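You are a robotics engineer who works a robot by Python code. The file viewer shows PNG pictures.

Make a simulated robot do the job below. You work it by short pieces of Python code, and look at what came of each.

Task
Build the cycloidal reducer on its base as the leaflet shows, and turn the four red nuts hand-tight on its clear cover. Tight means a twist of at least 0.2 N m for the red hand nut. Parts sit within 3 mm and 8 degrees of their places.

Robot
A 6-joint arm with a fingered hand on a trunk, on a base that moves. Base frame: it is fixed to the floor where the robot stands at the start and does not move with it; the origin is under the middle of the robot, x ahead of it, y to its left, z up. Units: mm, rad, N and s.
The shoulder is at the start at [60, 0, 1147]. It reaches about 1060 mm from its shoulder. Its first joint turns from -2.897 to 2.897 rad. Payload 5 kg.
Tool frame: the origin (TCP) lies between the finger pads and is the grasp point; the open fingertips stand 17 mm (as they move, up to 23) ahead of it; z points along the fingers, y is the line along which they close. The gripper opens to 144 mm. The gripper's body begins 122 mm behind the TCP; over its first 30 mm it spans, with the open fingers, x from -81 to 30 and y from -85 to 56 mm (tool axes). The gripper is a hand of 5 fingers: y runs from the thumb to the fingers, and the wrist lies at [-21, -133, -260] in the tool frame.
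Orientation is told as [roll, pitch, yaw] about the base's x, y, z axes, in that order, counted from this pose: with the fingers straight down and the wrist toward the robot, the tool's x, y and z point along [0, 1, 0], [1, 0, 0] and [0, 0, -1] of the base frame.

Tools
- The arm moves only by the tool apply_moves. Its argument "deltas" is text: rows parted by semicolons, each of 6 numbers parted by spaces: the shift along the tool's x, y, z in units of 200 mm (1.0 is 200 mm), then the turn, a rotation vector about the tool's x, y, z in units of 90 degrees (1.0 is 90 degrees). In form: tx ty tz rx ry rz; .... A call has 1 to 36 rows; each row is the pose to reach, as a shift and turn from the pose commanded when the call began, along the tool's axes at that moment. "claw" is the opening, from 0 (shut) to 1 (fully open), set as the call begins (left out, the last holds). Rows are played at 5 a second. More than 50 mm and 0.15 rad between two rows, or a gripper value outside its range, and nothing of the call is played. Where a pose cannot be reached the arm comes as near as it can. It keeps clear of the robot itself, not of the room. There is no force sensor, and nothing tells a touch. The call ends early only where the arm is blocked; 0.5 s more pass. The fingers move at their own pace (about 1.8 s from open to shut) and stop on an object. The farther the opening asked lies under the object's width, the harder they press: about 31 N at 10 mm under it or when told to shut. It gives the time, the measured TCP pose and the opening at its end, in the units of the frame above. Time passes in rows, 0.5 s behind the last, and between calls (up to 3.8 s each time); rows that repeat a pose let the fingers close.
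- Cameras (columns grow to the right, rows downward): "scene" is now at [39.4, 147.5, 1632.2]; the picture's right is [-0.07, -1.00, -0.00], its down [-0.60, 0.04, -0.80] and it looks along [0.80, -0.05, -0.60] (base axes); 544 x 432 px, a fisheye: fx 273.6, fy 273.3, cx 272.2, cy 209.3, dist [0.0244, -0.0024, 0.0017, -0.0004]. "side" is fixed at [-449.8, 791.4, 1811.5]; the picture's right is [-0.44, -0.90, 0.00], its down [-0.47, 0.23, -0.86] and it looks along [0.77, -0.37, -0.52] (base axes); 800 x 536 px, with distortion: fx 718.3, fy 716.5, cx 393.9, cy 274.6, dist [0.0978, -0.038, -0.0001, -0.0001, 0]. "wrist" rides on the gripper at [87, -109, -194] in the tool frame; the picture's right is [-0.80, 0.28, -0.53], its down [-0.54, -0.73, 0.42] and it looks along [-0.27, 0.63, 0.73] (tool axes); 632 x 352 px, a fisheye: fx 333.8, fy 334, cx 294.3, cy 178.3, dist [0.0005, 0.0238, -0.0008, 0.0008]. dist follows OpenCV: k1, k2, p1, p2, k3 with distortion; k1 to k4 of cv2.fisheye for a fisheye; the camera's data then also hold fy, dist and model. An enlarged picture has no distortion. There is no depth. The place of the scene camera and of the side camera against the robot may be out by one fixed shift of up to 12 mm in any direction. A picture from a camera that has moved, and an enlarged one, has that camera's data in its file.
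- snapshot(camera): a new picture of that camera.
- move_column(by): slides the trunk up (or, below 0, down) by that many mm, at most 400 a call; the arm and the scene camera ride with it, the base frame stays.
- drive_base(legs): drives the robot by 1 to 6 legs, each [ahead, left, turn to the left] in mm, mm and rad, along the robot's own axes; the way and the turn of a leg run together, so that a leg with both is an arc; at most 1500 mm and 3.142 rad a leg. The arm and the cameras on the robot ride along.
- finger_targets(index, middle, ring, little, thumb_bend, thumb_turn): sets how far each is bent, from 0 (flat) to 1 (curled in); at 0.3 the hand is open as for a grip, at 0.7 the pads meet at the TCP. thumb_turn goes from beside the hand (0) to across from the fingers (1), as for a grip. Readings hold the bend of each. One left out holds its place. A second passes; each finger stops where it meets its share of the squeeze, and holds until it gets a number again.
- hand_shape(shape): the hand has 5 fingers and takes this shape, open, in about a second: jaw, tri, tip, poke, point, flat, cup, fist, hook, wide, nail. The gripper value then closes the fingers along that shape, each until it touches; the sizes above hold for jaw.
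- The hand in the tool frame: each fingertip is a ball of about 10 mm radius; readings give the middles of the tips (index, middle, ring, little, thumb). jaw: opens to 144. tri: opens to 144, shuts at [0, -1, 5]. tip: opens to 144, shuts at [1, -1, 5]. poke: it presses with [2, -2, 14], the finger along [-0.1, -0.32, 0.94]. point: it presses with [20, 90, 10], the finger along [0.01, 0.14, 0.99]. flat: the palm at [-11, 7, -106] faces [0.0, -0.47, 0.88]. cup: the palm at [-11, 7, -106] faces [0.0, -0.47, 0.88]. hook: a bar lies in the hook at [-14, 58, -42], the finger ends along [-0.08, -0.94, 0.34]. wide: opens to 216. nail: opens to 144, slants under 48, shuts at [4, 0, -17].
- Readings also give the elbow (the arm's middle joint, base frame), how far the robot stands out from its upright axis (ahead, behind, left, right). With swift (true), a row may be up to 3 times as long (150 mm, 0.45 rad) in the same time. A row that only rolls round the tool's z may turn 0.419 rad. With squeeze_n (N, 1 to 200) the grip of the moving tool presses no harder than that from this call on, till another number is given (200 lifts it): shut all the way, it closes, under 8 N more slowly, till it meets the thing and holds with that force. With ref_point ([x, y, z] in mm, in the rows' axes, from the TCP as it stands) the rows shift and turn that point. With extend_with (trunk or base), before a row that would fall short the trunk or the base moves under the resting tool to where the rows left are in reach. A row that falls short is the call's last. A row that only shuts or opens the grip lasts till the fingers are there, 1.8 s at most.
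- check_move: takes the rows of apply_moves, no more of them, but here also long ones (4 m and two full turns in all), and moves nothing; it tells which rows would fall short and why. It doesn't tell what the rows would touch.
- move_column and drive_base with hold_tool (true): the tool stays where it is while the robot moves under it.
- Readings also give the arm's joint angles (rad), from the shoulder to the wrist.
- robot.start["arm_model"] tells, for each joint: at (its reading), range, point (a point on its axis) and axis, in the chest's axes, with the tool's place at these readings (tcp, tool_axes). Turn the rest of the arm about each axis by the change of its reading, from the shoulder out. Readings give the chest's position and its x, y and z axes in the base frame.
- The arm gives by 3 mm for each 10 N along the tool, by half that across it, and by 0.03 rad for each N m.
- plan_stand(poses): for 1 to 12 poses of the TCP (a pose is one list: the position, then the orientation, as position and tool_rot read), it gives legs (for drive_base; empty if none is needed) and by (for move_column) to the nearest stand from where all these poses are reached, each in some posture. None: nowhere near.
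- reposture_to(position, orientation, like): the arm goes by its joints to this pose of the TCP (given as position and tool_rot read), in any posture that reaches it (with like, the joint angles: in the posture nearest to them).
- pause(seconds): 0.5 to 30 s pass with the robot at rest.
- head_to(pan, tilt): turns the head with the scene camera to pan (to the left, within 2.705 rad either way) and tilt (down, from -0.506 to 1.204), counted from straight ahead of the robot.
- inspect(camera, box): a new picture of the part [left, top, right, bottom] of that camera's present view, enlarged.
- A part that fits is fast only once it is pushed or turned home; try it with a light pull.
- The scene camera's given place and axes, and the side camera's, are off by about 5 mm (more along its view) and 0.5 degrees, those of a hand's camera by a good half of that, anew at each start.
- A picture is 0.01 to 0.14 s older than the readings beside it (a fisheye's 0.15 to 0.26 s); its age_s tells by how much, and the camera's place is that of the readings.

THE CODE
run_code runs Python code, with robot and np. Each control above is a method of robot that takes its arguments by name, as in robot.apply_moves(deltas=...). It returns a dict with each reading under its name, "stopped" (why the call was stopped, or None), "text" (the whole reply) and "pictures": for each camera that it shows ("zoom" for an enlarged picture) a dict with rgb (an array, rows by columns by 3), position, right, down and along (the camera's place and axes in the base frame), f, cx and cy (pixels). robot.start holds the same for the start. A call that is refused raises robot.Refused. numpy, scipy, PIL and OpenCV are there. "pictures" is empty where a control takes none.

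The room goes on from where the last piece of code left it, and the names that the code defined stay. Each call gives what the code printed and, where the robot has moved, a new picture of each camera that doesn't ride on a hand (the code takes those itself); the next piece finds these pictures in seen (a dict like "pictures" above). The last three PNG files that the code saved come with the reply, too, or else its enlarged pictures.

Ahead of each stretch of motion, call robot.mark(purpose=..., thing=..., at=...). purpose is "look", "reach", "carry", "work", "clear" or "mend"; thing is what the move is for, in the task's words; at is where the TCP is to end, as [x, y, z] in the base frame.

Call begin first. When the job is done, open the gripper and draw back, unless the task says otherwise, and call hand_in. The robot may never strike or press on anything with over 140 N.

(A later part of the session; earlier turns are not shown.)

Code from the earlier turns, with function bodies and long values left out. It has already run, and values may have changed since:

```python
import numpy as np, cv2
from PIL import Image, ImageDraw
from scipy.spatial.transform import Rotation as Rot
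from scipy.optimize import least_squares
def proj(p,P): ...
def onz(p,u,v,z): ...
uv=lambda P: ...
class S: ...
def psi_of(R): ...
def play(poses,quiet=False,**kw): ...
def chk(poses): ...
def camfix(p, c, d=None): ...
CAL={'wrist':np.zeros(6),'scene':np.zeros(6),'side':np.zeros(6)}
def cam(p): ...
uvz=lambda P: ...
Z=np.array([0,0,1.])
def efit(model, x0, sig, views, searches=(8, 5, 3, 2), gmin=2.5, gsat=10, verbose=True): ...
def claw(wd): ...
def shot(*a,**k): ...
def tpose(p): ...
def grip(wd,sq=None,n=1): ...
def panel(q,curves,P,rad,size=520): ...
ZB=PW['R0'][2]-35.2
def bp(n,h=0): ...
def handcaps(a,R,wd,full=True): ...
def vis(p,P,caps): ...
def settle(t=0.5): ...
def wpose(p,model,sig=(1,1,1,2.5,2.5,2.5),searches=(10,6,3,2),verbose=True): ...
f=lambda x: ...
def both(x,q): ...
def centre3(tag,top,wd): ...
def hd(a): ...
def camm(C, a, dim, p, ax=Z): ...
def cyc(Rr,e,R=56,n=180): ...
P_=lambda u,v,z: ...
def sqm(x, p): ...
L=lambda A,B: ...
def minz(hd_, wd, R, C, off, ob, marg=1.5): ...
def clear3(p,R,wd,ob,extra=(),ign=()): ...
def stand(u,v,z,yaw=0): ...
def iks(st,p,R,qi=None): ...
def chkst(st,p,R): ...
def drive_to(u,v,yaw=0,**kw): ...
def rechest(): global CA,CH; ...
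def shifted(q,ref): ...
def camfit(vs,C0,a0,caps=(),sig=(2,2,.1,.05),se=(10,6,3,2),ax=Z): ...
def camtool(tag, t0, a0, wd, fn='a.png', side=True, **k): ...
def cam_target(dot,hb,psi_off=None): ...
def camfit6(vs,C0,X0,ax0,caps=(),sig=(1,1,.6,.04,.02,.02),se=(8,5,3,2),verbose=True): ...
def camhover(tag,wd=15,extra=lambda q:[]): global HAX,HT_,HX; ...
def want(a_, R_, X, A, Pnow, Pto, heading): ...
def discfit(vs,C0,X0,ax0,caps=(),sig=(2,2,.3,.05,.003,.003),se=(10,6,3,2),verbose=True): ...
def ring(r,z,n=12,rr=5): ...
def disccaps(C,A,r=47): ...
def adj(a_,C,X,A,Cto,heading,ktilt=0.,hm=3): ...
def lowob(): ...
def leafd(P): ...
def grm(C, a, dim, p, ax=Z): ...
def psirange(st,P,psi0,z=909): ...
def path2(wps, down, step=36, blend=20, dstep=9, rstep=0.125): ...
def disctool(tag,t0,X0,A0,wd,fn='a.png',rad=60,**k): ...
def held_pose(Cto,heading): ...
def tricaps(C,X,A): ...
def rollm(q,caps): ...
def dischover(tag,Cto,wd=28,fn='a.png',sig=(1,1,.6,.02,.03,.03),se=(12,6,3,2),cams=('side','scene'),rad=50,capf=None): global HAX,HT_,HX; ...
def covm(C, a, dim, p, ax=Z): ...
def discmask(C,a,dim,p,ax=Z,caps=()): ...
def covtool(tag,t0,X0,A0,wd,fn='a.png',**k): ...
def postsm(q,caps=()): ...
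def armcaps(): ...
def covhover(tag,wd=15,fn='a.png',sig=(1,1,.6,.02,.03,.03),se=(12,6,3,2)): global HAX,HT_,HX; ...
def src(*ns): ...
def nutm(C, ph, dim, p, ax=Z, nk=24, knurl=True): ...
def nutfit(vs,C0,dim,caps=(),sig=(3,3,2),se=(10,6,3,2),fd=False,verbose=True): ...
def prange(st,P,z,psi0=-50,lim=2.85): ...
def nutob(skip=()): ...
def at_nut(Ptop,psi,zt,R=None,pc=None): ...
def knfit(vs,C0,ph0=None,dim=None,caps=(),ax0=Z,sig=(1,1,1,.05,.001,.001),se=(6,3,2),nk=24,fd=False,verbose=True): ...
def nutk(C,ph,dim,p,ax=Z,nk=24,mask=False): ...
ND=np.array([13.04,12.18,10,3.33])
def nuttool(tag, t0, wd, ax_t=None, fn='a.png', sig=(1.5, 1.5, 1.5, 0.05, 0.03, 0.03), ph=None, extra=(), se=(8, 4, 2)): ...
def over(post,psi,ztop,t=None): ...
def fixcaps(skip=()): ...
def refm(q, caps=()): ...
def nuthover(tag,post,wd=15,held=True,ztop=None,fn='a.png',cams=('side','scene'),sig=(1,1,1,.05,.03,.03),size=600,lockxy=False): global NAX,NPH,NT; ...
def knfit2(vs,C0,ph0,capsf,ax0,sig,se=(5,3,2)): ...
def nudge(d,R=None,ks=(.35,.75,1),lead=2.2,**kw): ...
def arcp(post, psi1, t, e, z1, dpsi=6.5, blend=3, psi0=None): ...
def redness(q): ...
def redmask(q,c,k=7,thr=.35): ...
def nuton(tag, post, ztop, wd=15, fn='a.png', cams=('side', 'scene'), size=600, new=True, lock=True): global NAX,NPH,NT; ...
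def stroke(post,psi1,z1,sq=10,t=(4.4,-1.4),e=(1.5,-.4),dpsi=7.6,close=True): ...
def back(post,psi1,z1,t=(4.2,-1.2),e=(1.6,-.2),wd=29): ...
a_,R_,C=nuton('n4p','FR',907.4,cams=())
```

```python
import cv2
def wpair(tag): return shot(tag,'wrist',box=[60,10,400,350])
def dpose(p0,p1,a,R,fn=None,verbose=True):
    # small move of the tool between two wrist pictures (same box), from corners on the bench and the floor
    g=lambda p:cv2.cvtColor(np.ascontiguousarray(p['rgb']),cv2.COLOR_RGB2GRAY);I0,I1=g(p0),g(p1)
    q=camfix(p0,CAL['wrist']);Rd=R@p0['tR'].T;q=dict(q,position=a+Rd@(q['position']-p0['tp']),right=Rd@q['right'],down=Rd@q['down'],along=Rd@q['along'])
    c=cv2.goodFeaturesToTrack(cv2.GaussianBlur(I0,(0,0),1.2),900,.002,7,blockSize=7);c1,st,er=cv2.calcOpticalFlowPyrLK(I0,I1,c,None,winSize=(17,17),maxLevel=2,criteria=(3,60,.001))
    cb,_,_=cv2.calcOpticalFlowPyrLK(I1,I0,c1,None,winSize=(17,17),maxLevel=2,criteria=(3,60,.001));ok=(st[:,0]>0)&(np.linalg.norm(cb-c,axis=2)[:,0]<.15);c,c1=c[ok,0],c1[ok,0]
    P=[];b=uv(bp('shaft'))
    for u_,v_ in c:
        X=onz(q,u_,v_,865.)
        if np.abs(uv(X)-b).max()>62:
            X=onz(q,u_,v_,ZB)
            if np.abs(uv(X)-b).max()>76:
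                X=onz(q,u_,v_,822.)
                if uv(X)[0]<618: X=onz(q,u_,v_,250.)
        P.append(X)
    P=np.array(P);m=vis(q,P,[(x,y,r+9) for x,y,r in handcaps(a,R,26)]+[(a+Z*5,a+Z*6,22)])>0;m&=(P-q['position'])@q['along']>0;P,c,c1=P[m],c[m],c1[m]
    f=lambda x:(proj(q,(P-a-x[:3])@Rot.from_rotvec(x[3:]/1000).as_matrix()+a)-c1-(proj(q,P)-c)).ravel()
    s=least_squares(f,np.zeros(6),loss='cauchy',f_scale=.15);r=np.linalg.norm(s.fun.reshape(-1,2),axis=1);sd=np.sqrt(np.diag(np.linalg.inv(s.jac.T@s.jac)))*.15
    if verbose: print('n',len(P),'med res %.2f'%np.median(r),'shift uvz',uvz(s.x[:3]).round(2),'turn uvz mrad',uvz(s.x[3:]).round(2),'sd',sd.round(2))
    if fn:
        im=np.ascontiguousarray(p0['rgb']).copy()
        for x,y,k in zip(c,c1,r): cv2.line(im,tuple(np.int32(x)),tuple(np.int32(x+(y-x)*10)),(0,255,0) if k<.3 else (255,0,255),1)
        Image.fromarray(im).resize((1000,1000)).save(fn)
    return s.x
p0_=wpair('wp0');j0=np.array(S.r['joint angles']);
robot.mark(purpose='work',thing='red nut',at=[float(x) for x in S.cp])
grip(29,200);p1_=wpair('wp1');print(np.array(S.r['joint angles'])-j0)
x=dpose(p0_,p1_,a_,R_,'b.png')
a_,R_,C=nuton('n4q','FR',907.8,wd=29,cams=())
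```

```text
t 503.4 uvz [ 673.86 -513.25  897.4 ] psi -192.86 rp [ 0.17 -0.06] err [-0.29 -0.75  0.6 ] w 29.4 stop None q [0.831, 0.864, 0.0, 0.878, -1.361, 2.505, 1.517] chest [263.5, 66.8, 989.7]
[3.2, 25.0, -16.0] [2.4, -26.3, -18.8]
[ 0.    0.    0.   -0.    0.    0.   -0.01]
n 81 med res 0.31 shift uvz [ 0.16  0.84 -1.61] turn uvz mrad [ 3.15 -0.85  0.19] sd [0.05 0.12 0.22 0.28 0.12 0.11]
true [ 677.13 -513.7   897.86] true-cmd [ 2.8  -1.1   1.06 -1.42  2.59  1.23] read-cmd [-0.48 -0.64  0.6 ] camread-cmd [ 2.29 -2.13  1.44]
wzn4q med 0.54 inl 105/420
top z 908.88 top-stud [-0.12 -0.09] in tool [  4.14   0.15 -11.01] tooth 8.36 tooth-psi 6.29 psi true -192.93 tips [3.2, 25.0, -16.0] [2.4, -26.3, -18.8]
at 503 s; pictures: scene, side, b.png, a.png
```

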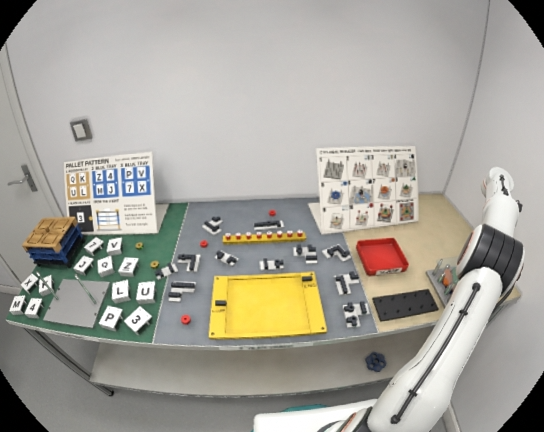

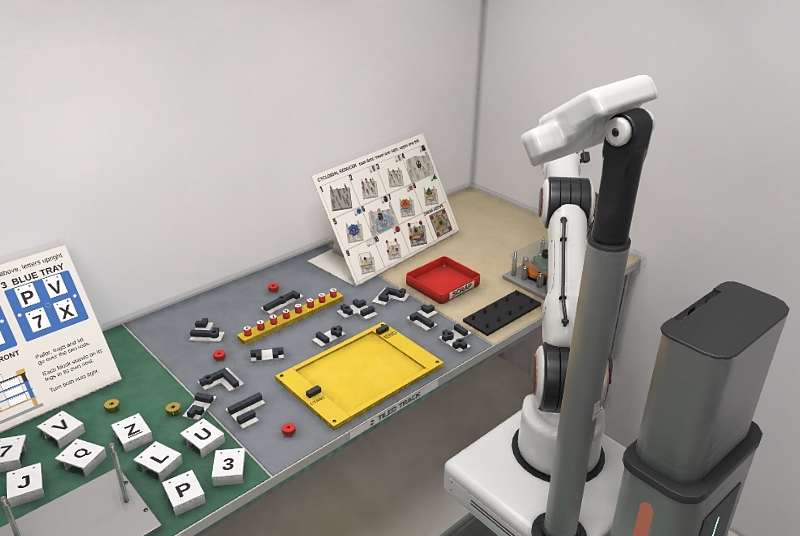

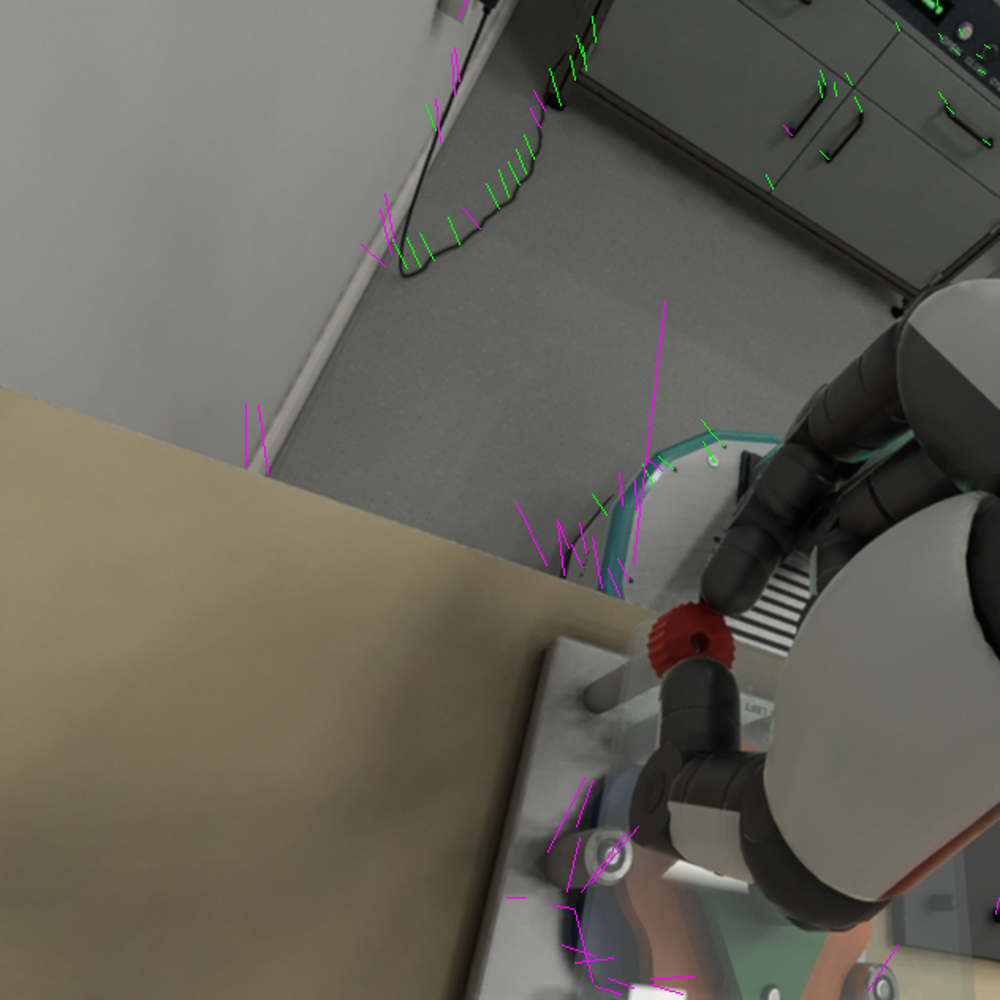

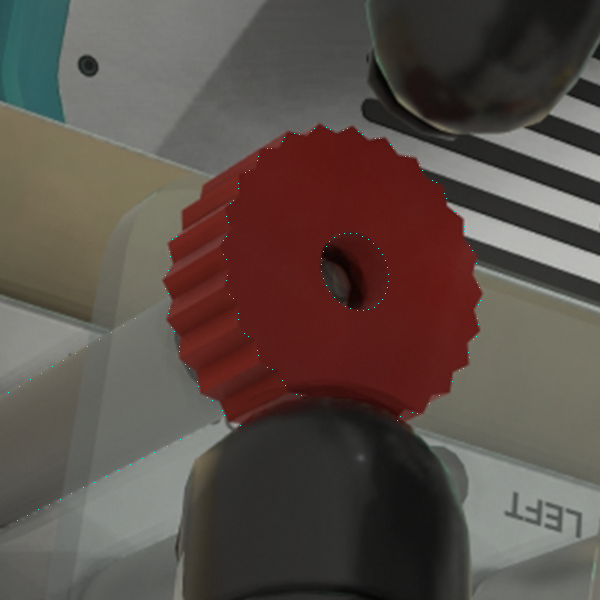

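```python
ps=arcp('FR',52,(4.2,-1.2),(1.7,-.3),897.0,dpsi=8.3);robot.mark(purpose='work',thing='red nut',at=[float(x) for x in ps[-1][0]]);play(ps);S.psi=52;settle()
a_,R_,C=nuton('n4r','FR',907.6,wd=29,fn='b.png')
```

```text
t 510.1 uvz [ 679.97 -520.1   898.2 ] psi 51.91 rp [-0.11 -0.06] err [ 1.67 -0.74  1.2 ] w 29.4 stop None q [1.157, 0.81, 0.0, 0.97, -0.131, 2.065, -2.786] chest [263.2, 66.4, 989.7]
true [ 680.22 -519.49  897.89] true-cmd [ 1.66 -0.55  0.89  1.86 -2.48 -3.91] read-cmd [ 0.93 -1.02  1.  ] camread-cmd [2.03 0.29 1.48]
wzn4r med 0.46 inl 133/420; sizn4r med 0.60 inl 107/420; sczn4r med 0.60 inl 135/420
top z 907.77 top-stud [ 0.04 -0.07] in tool [ 4.23 -1.   -9.89] tooth 8.44 tooth-psi 1.67 psi true 51.78 tips [3.2, 25.0, -16.0] [2.4, -26.3, -18.8]
at 511 s; pictures: scene, side, b.png
```

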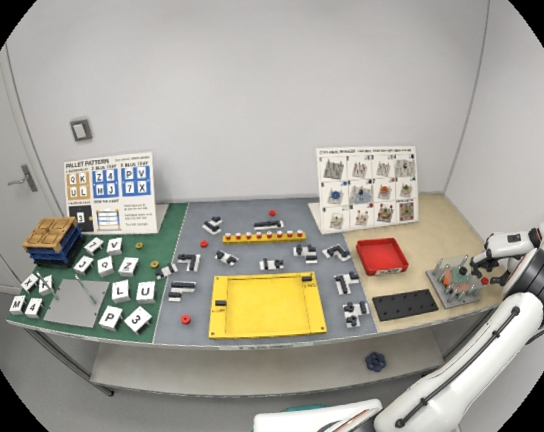

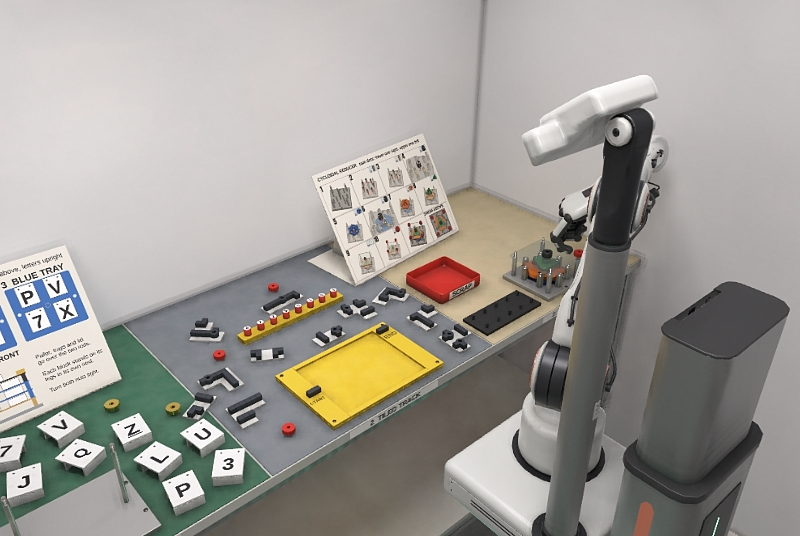

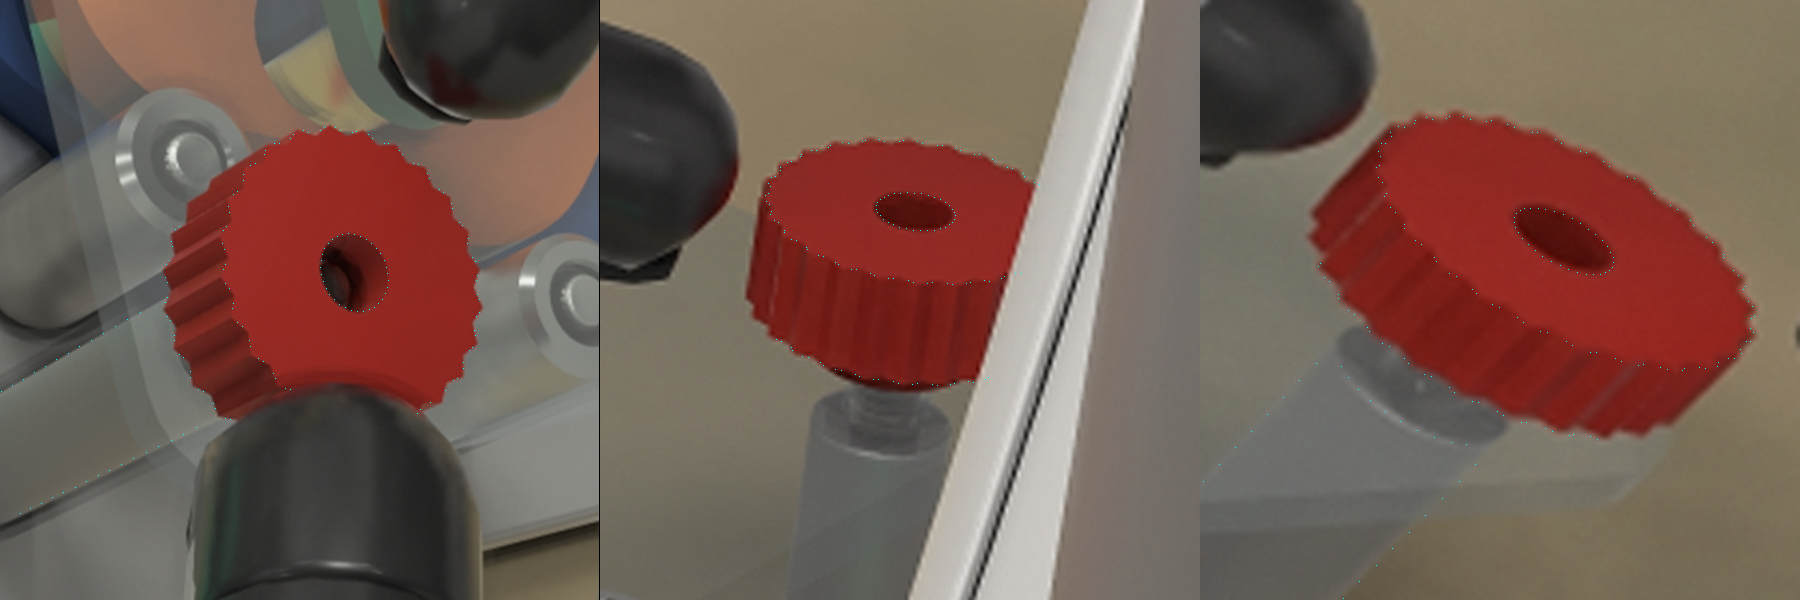

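```python
stroke('FR',-193,896.6);back('FR',52,896.6,e=(1.7,-.3));settle()
a_,R_,C=nuton('n4s','FR',907.1,wd=29,fn='b.png')
if C[2]<907.35:
    stroke('FR',-193,895.9);back('FR',52,895.8,e=(1.7,-.3));settle()
    a_,R_,C=nuton('n4t','FR',906.4,wd=29,fn='a.png')
```

```text
t 518.8 uvz [ 674.56 -512.2   896.2 ] psi -193.26 rp [0.23 0.17] err [ 0.11  0.45 -0.4 ] w 16.4 stop None q [0.833, 0.855, 0.0, 0.892, -1.342, 2.487, 1.541] chest [263.4, 66.9, 989.8]
t 526.5 uvz [ 678.8  -519.05  896.9 ] psi 52.02 rp [-0.11 -0.06] err [ 0.27 -0.04  0.3 ] w 28.8 stop None q [1.157, 0.812, 0.0, 0.969, -0.134, 2.068, -2.789] chest [263.2, 66.4, 989.7]
true [ 679.85 -518.97  897.47] true-cmd [ 1.29 -0.02  0.87  1.72  1.63 -1.61] read-cmd [-0.14 -0.    0.3 ] camread-cmd [ 1.   -0.13  0.61]
wzn4s med 0.46 inl 116/420; sizn4s med 0.51 inl 112/420; sczn4s med 0.70 inl 139/420
top z 907.08 top-stud [ 0.05 -0.05] in tool [ 3.65 -1.17 -9.6 ] tooth 1.32 tooth-psi 9.41 psi true 51.91 tips [2.5, 25.0, -15.9] [3.5, -25.9, -17.8]
t 535.1 uvz [ 675.43 -512.43  897.3 ] psi -192.80 rp [0.4 0. ] err [1.01 0.45 1.4 ] w 14.8 stop None q [0.829, 0.857, 0.0, 0.894, -1.353, 2.489, 1.538] chest [263.6, 66.8, 989.7]
t 542.9 uvz [ 678.69 -519.85  896.3 ] psi 51.91 rp [-0.29 -0.06] err [ 0.37 -0.84  0.5 ] w 29.0 stop None q [1.159, 0.806, 0.0, 0.979, -0.127, 2.056, -2.786] chest [263.3, 66.4, 989.7]
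true [ 679.76 -519.12  896.59] true-cmd [ 1.2  -0.17  0.79  1.11 -2.48 -3.37] read-cmd [-0.06 -0.85  0.4 ] camread-cmd [ 0.56 -0.06  0.56]
wzn4t med 0.45 inl 117/420; sizn4t med 0.46 inl 114/420; sczn4t med 0.55 inl 139/420
top z 906.42 top-stud [ 0.13 -0.11] in tool [ 3.53 -0.99 -9.83] tooth 3.74 tooth-psi 11.93 psi true 51.81 tips [2.8, 24.6, -15.3] [3.4, -26.1, -16.9]
at 543 s; pictures: scene, side, b.png, a.png
```

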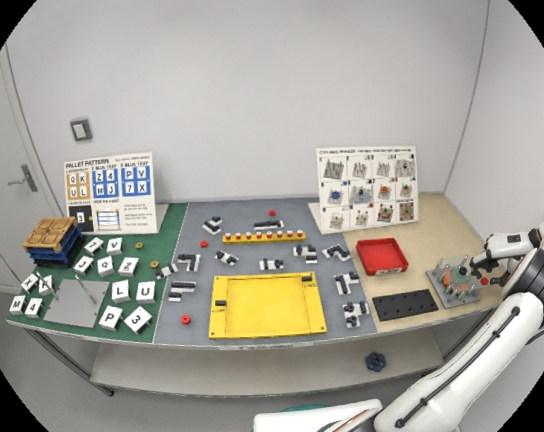

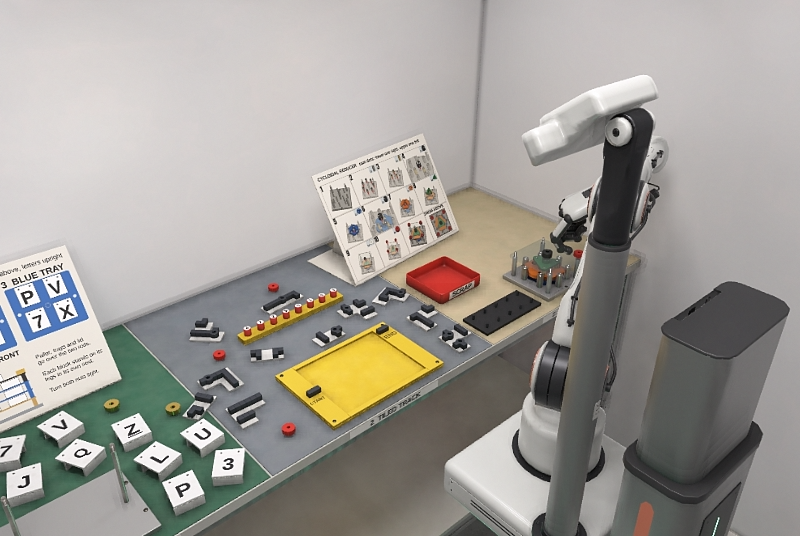

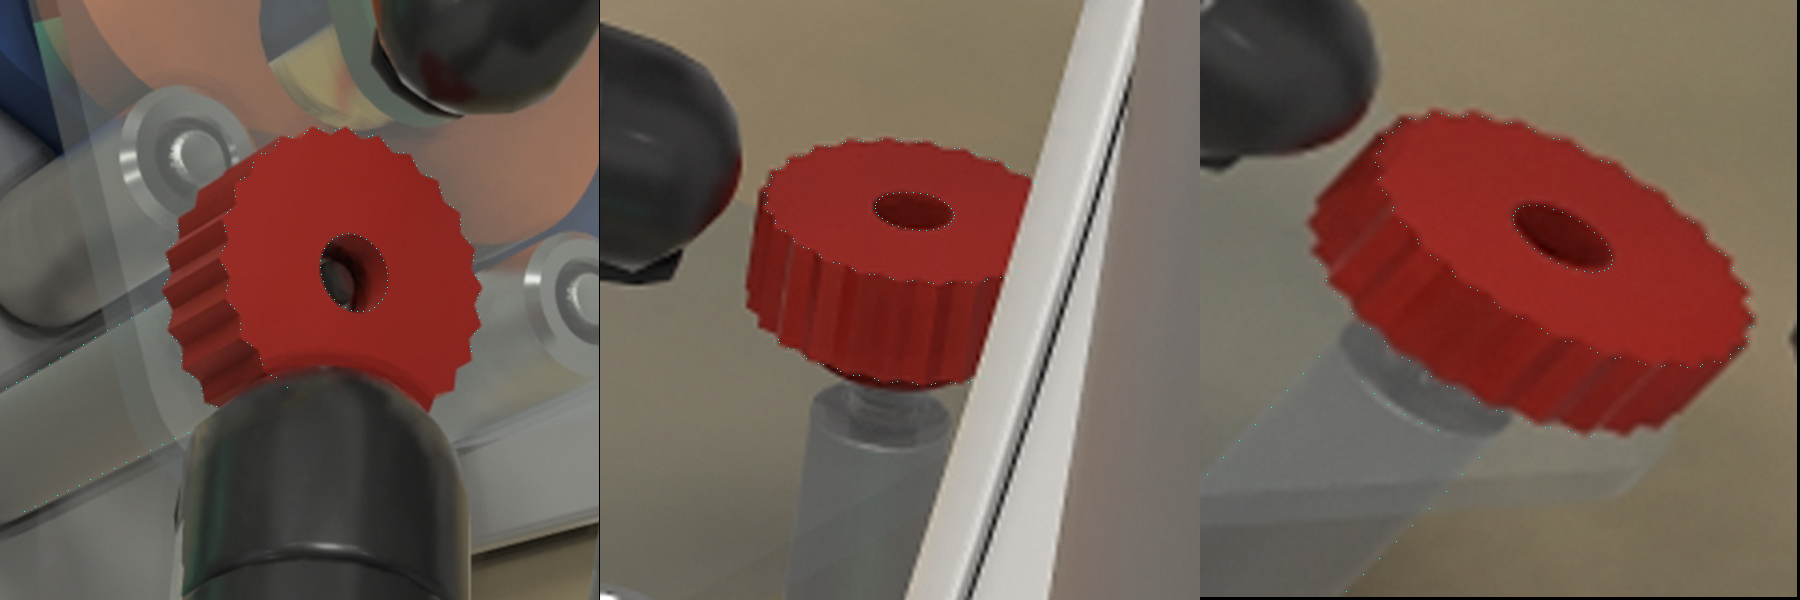

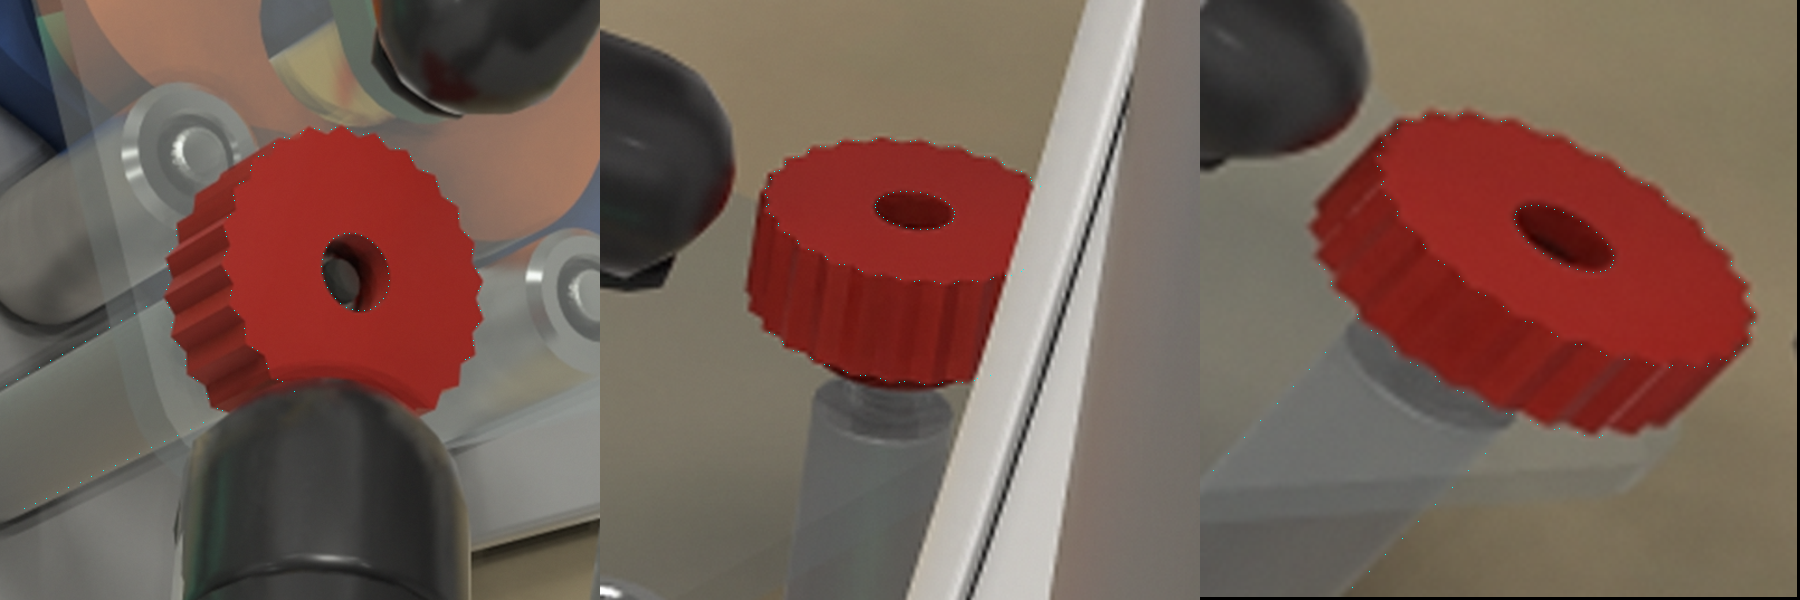

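```python
def teeth(tag,post,wd=15,fn='a.png',ztop=906.0):
    # tooth phase against the tool and against the bench (wrist camera)
    C0=np.r_[bp(post)[:2],ztop];ex=handcaps(S.p,S.R,wd)+[(C0-Z*5,C0-Z*6,14.5)]
    p=shot('w'+tag,'wrist',(bp('shaft',45)*.6+bp(post,45)*.4),125);wpose(p,lambda q:refm(q,ex),verbose=False);a,R=tpose(p)
    q=cam(shot('wz'+tag,'wrist',C0-Z*8,27));hc=[(x,y,r-1) for x,y,r in handcaps(a,R,wd)]
    M=[vis(q,c,hc) for c in nutm(C0,0,ND,q,Z,knurl=False)]
    x=efit(lambda x,q:list(zip(nutm(C0+R[:,0]*x[0]+R[:,1]*x[1],0,ND,q,Z,knurl=False),M)),np.zeros(2),[3,3],[q],(24,14,8,5),gmin=1,gsat=5,verbose=False)
    C,ph,_,ax,cs=knfit([q],C0+R[:,0]*x[0]+R[:,1]*x[1],None,ND,hc,Z,sig=(1,1,.3,.05,.002,.002),se=(6,4,2),verbose=False)
    t=R.T@(C-a);ye=Rot.from_matrix(R@S.cR.T).as_rotvec()[2]*1000
    print(tag,'psi %.1f'%S.psi,'tooth %.2f'%(np.degrees(ph)%15),'tooth-psi %.2f'%((np.degrees(ph)-psi_of(R))%15),'in tool',t.round(1),'true-cmd',(uvz(a)-uvz(S.cp)).round(1),'yaw err %.1f'%ye,'w',S.r['width'],S.r['fingertips'][0],S.r['fingertips'][4],S.r['bend'][0],S.r['bend'][4:])
    teeth.im=panel(q,cs[0],C-Z*5,26,600)
    if fn: teeth.im.save(fn)
    return a,R,np.degrees(ph)
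stroke('FR',-75.5,895.4,sq=14);settle()
a_,R_,ph=teeth('n4u','FR')
```

```text
t 548.6 uvz [ 671.72 -521.48  897.9 ] psi -75.58 rp [-0.06 -0.23] err [ 1.36 -1.51  2.5 ] w 15.5 stop None q [0.948, 0.206, 0.0, 1.888, -0.641, 0.56, 0.611] chest [263.1, 66.8, 989.7]
n4u psi -75.5 tooth 8.88 tooth-psi 9.37 in tool [ 4.1 -1.4 -8.2] true-cmd [ 1.4 -0.8  1.9] yaw err 0.1 w 15.5 [4.0, 16.8, -15.6] [3.2, -21.8, -18.2] 0.73 [0.49, 1.0]
at 549 s; pictures: scene, side, a.png
```

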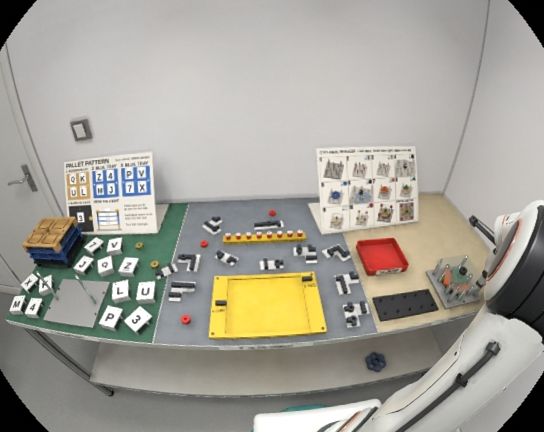

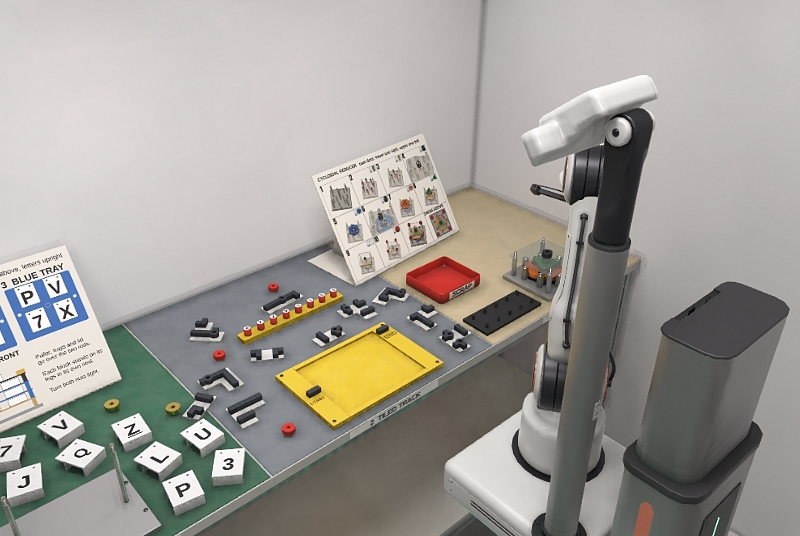

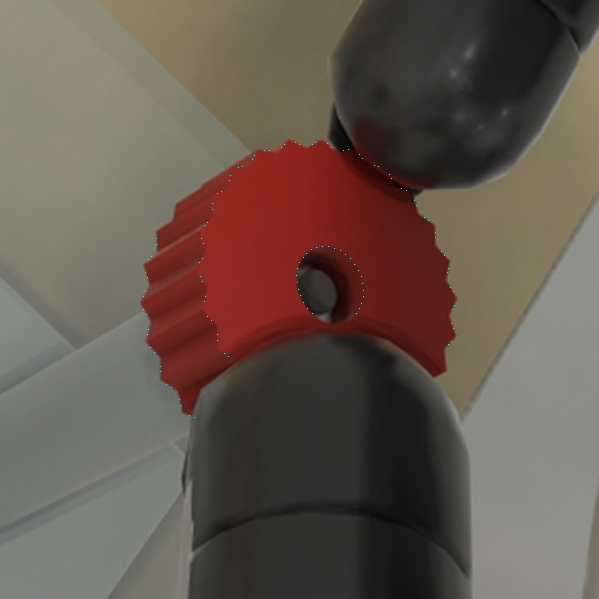

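```python
def more(post,dpsi,z1=None,sq=None,t=(4.2,-1.4),e=(1.5,-.5),sp=6):
    psi1=S.psi-dpsi;ps=arcp(post,psi1,t,e,S.cp[2] if z1 is None else z1,dpsi=sp)
    robot.mark(purpose='work',thing='red nut',at=[float(x) for x in ps[-1][0]])
    play(ps,quiet=True,**({} if sq is None else dict(claw=0,squeeze_n=sq)));S.psi=psi1;settle()
more('FR',37.5);a_,R_,ph=teeth('n4v','FR')
```

```text
n4v psi -113.0 tooth 1.67 tooth-psi 9.80 in tool [ 4.1 -1.5 -8.4] true-cmd [ 1.  -0.9  1.5] yaw err -2.2 w 15.4 [4.0, 16.8, -15.6] [3.2, -21.8, -18.2] 0.73 [0.49, 1.0]
at 551 s; pictures: scene, side, a.png
```

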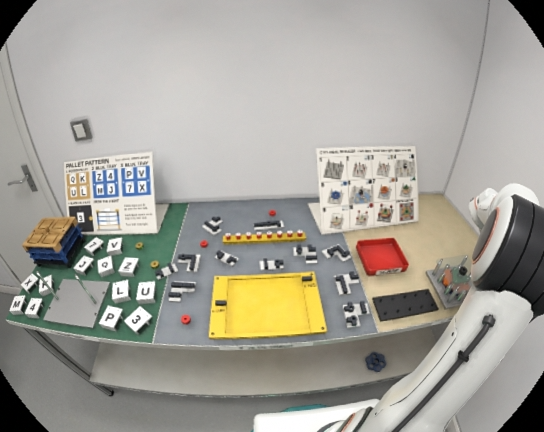

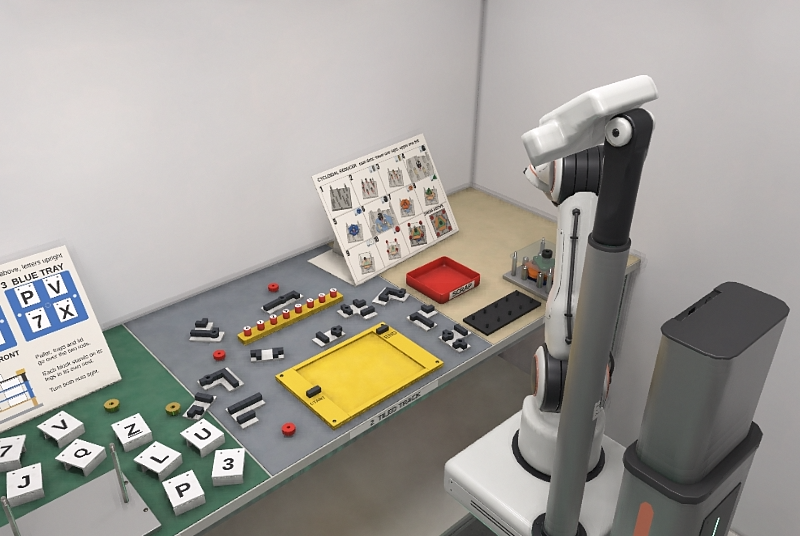

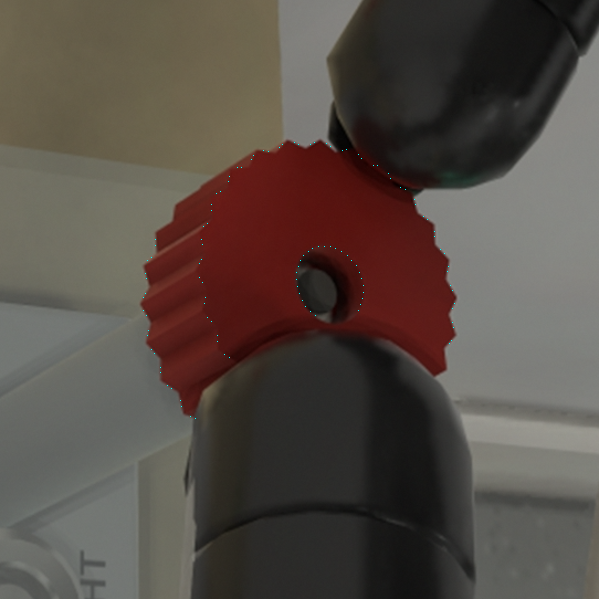

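```python
more('FR',37.5);a_,R_,ph=teeth('n4w','FR')
```

```text
n4w psi -150.5 tooth 8.74 tooth-psi 9.33 in tool [ 4.2 -1.5 -8.2] true-cmd [ 1.1 -0.2  1.9] yaw err -1.5 w 15.3 [4.0, 16.8, -15.6] [3.8, -21.8, -17.9] 0.73 [0.49, 1.0]
at 554 s; pictures: scene, side, a.png
```

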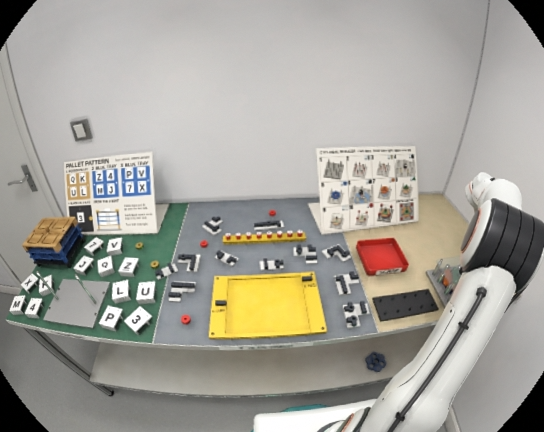

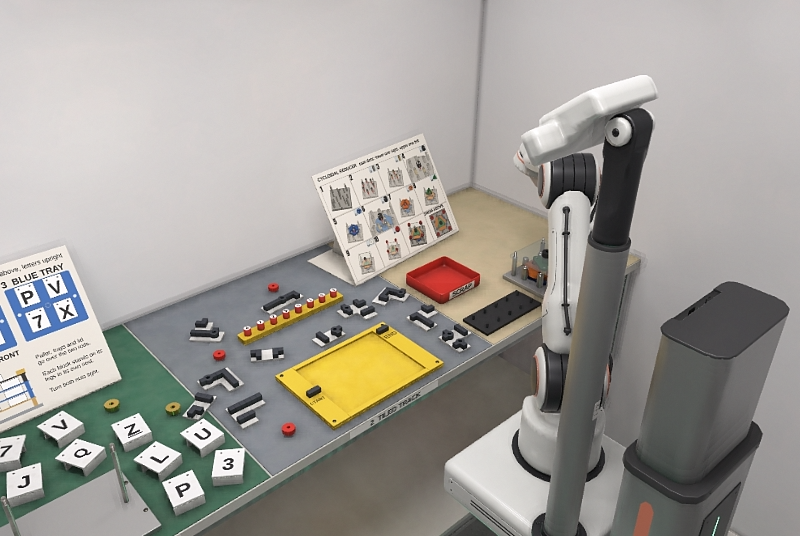

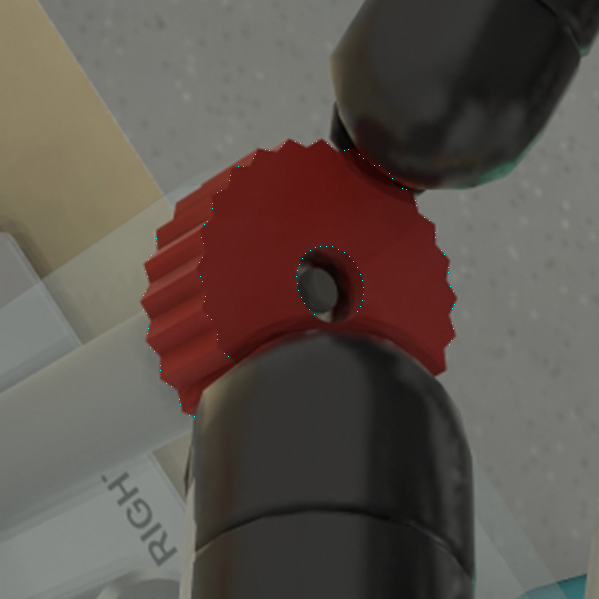

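```python
more('FR',37.5);a_,R_,ph=teeth('n4x','FR')
```

```text
n4x psi -188.0 tooth 3.02 tooth-psi 11.25 in tool [ 3.9 -1.7 -8.3] true-cmd [ 0.8 -0.4  1.9] yaw err -4.1 w 15.3 [4.0, 16.8, -15.6] [2.3, -21.6, -17.7] 0.73 [0.49, 1.0]
at 556 s; pictures: scene, side, a.png
```

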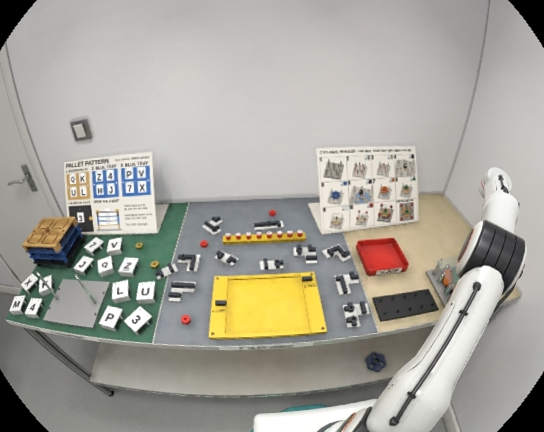

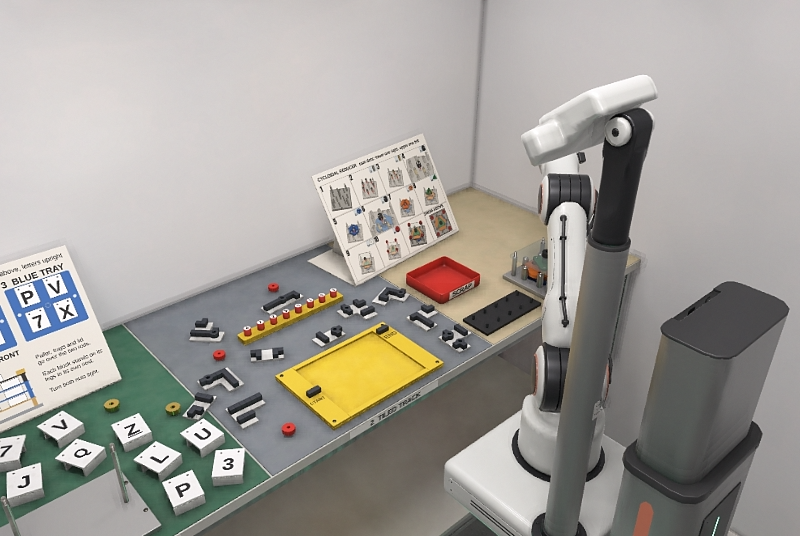

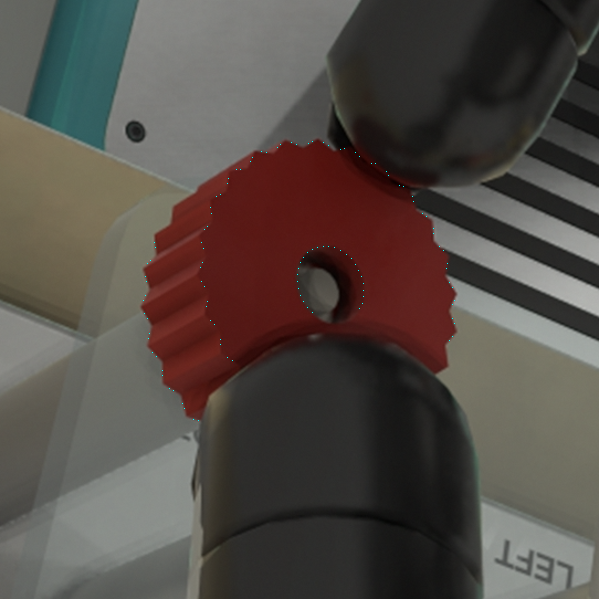

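```python
ps=[(S.cp,S.cR)]+arcp('FR',-197,(4.0,-1.5),(1.3,-.4),S.cp[2]-.6,dpsi=3);print(len(ps));chk(ps)
robot.mark(purpose='work',thing='red nut',at=[float(x) for x in ps[-1][0]])
play(ps,claw=0,squeeze_n=26);S.psi=-197;settle()
a_,R_,ph=teeth('n4y','FR');p0_=wpair('wp0')
```

```text
6
every row is in reach
fingertips at the last pose, as now bent (base frame): [[769.0, -322.0, 910.0], [789.0, -306.0, 979.0], [793.0, -282.0, 988.0], [795.0, -265.0, 995.0], [808.0, -321.0, 913.0]]
t 557.6 uvz [ 673.61 -513.39  896.1 ] psi 163.06 rp [0.46 0.06] err [-0.88 -0.7   1.3 ] w 13.7 stop None q [0.841, 0.885, 0.0, 0.843, -1.384, 2.569, 1.525] chest [263.2, 67.0, 989.8]
n4y psi -197.0 tooth 13.73 tooth-psi 0.81 in tool [ 4.1 -2.  -8.1] true-cmd [ 0.7 -0.1  2.4] yaw err -1.3 w 13.6 [5.5, 17.0, -15.3] [1.6, -21.7, -17.0] 0.73 [0.49, 1.0]
at 558 s; pictures: scene, side, a.png
```

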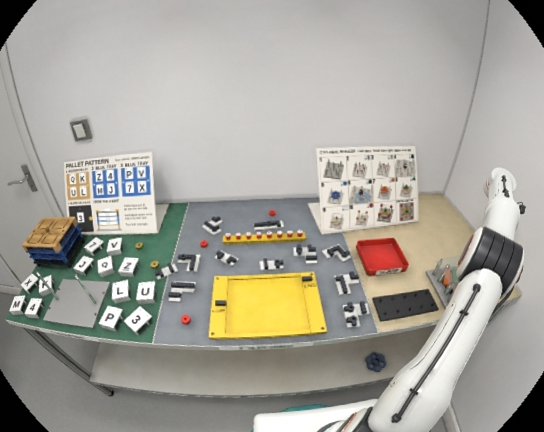

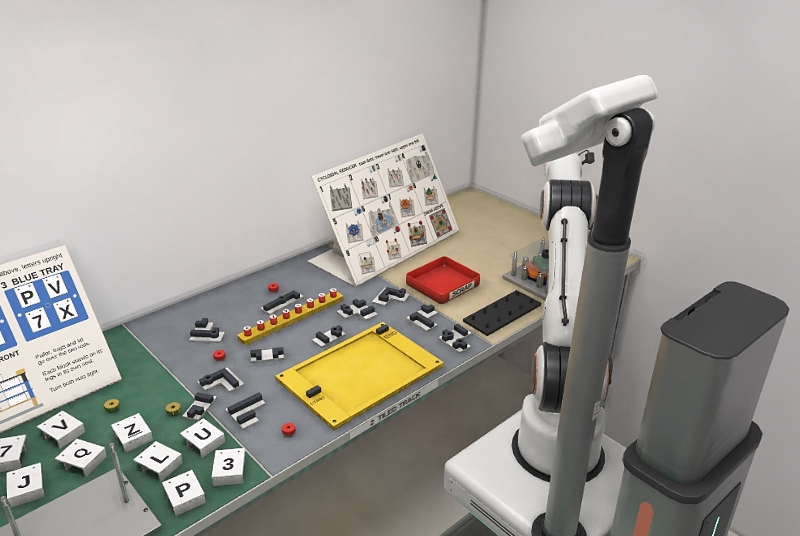

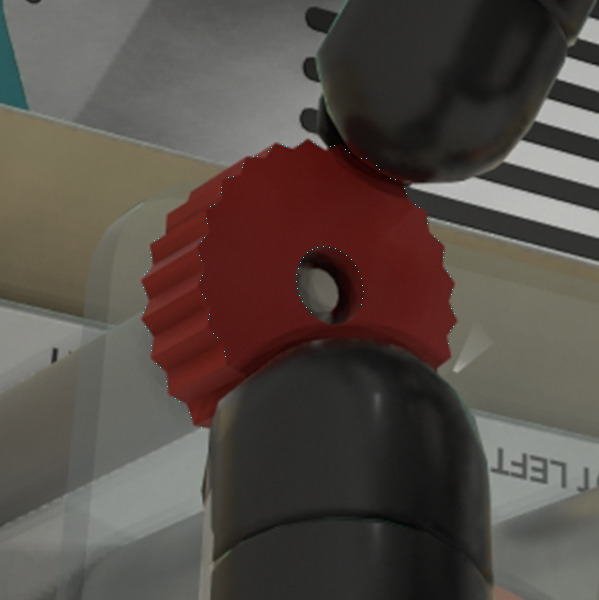

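```python
def dfar(p0,p1,a,R,tr=None,fn=None):
    # turn of the tool between two wrist pictures, from corners that lie far off (floor, walls) and on the bench
    return dpose(p0,p1,a,R,fn)
j0=np.array(S.r['joint angles']);r0=S.R.copy()
grip(29,200);p1_=wpair('wp1');print(np.round(np.array(S.r['joint angles'])-j0,4),Rot.from_matrix(S.R@r0.T).as_rotvec()*1000)
x=dpose(p0_,p1_,a_,R_,'b.png')
a2,R2,ph=teeth('n4z','FR',wd=29)
```

```text
t 559.6 uvz [ 674.17 -513.23  894.8 ] psi 163.06 rp [-0.11 -0.06] err [-0.38 -0.4   0.  ] w 29.5 stop None q [0.843, 0.892, 0.0, 0.838, -1.389, 2.581, 1.51] chest [263.5, 66.8, 989.7]
[3.5, 24.9, -14.6] [2.9, -26.2, -16.7]
[ 0.    0.    0.    0.01  0.01 -0.01  0.01] [ 0.97 -1.03  2.  ]
n 154 med res 0.32 shift uvz [-0.18  0.21 -2.12] turn uvz mrad [ 2.07 -0.94  1.72] sd [0.03 0.04 0.1  0.17 0.08 0.09]
n4z psi -197.0 tooth 10.47 tooth-psi 12.42 in tool [  4.1  -2.1 -10.1] true-cmd [0.5 0.1 0.3] yaw err 0.9 w 29.5 [3.5, 24.9, -14.6] [2.9, -26.2, -16.7] 0.71 [0.48, 1.0]
at 560 s; pictures: scene, side, b.png, a.png
```

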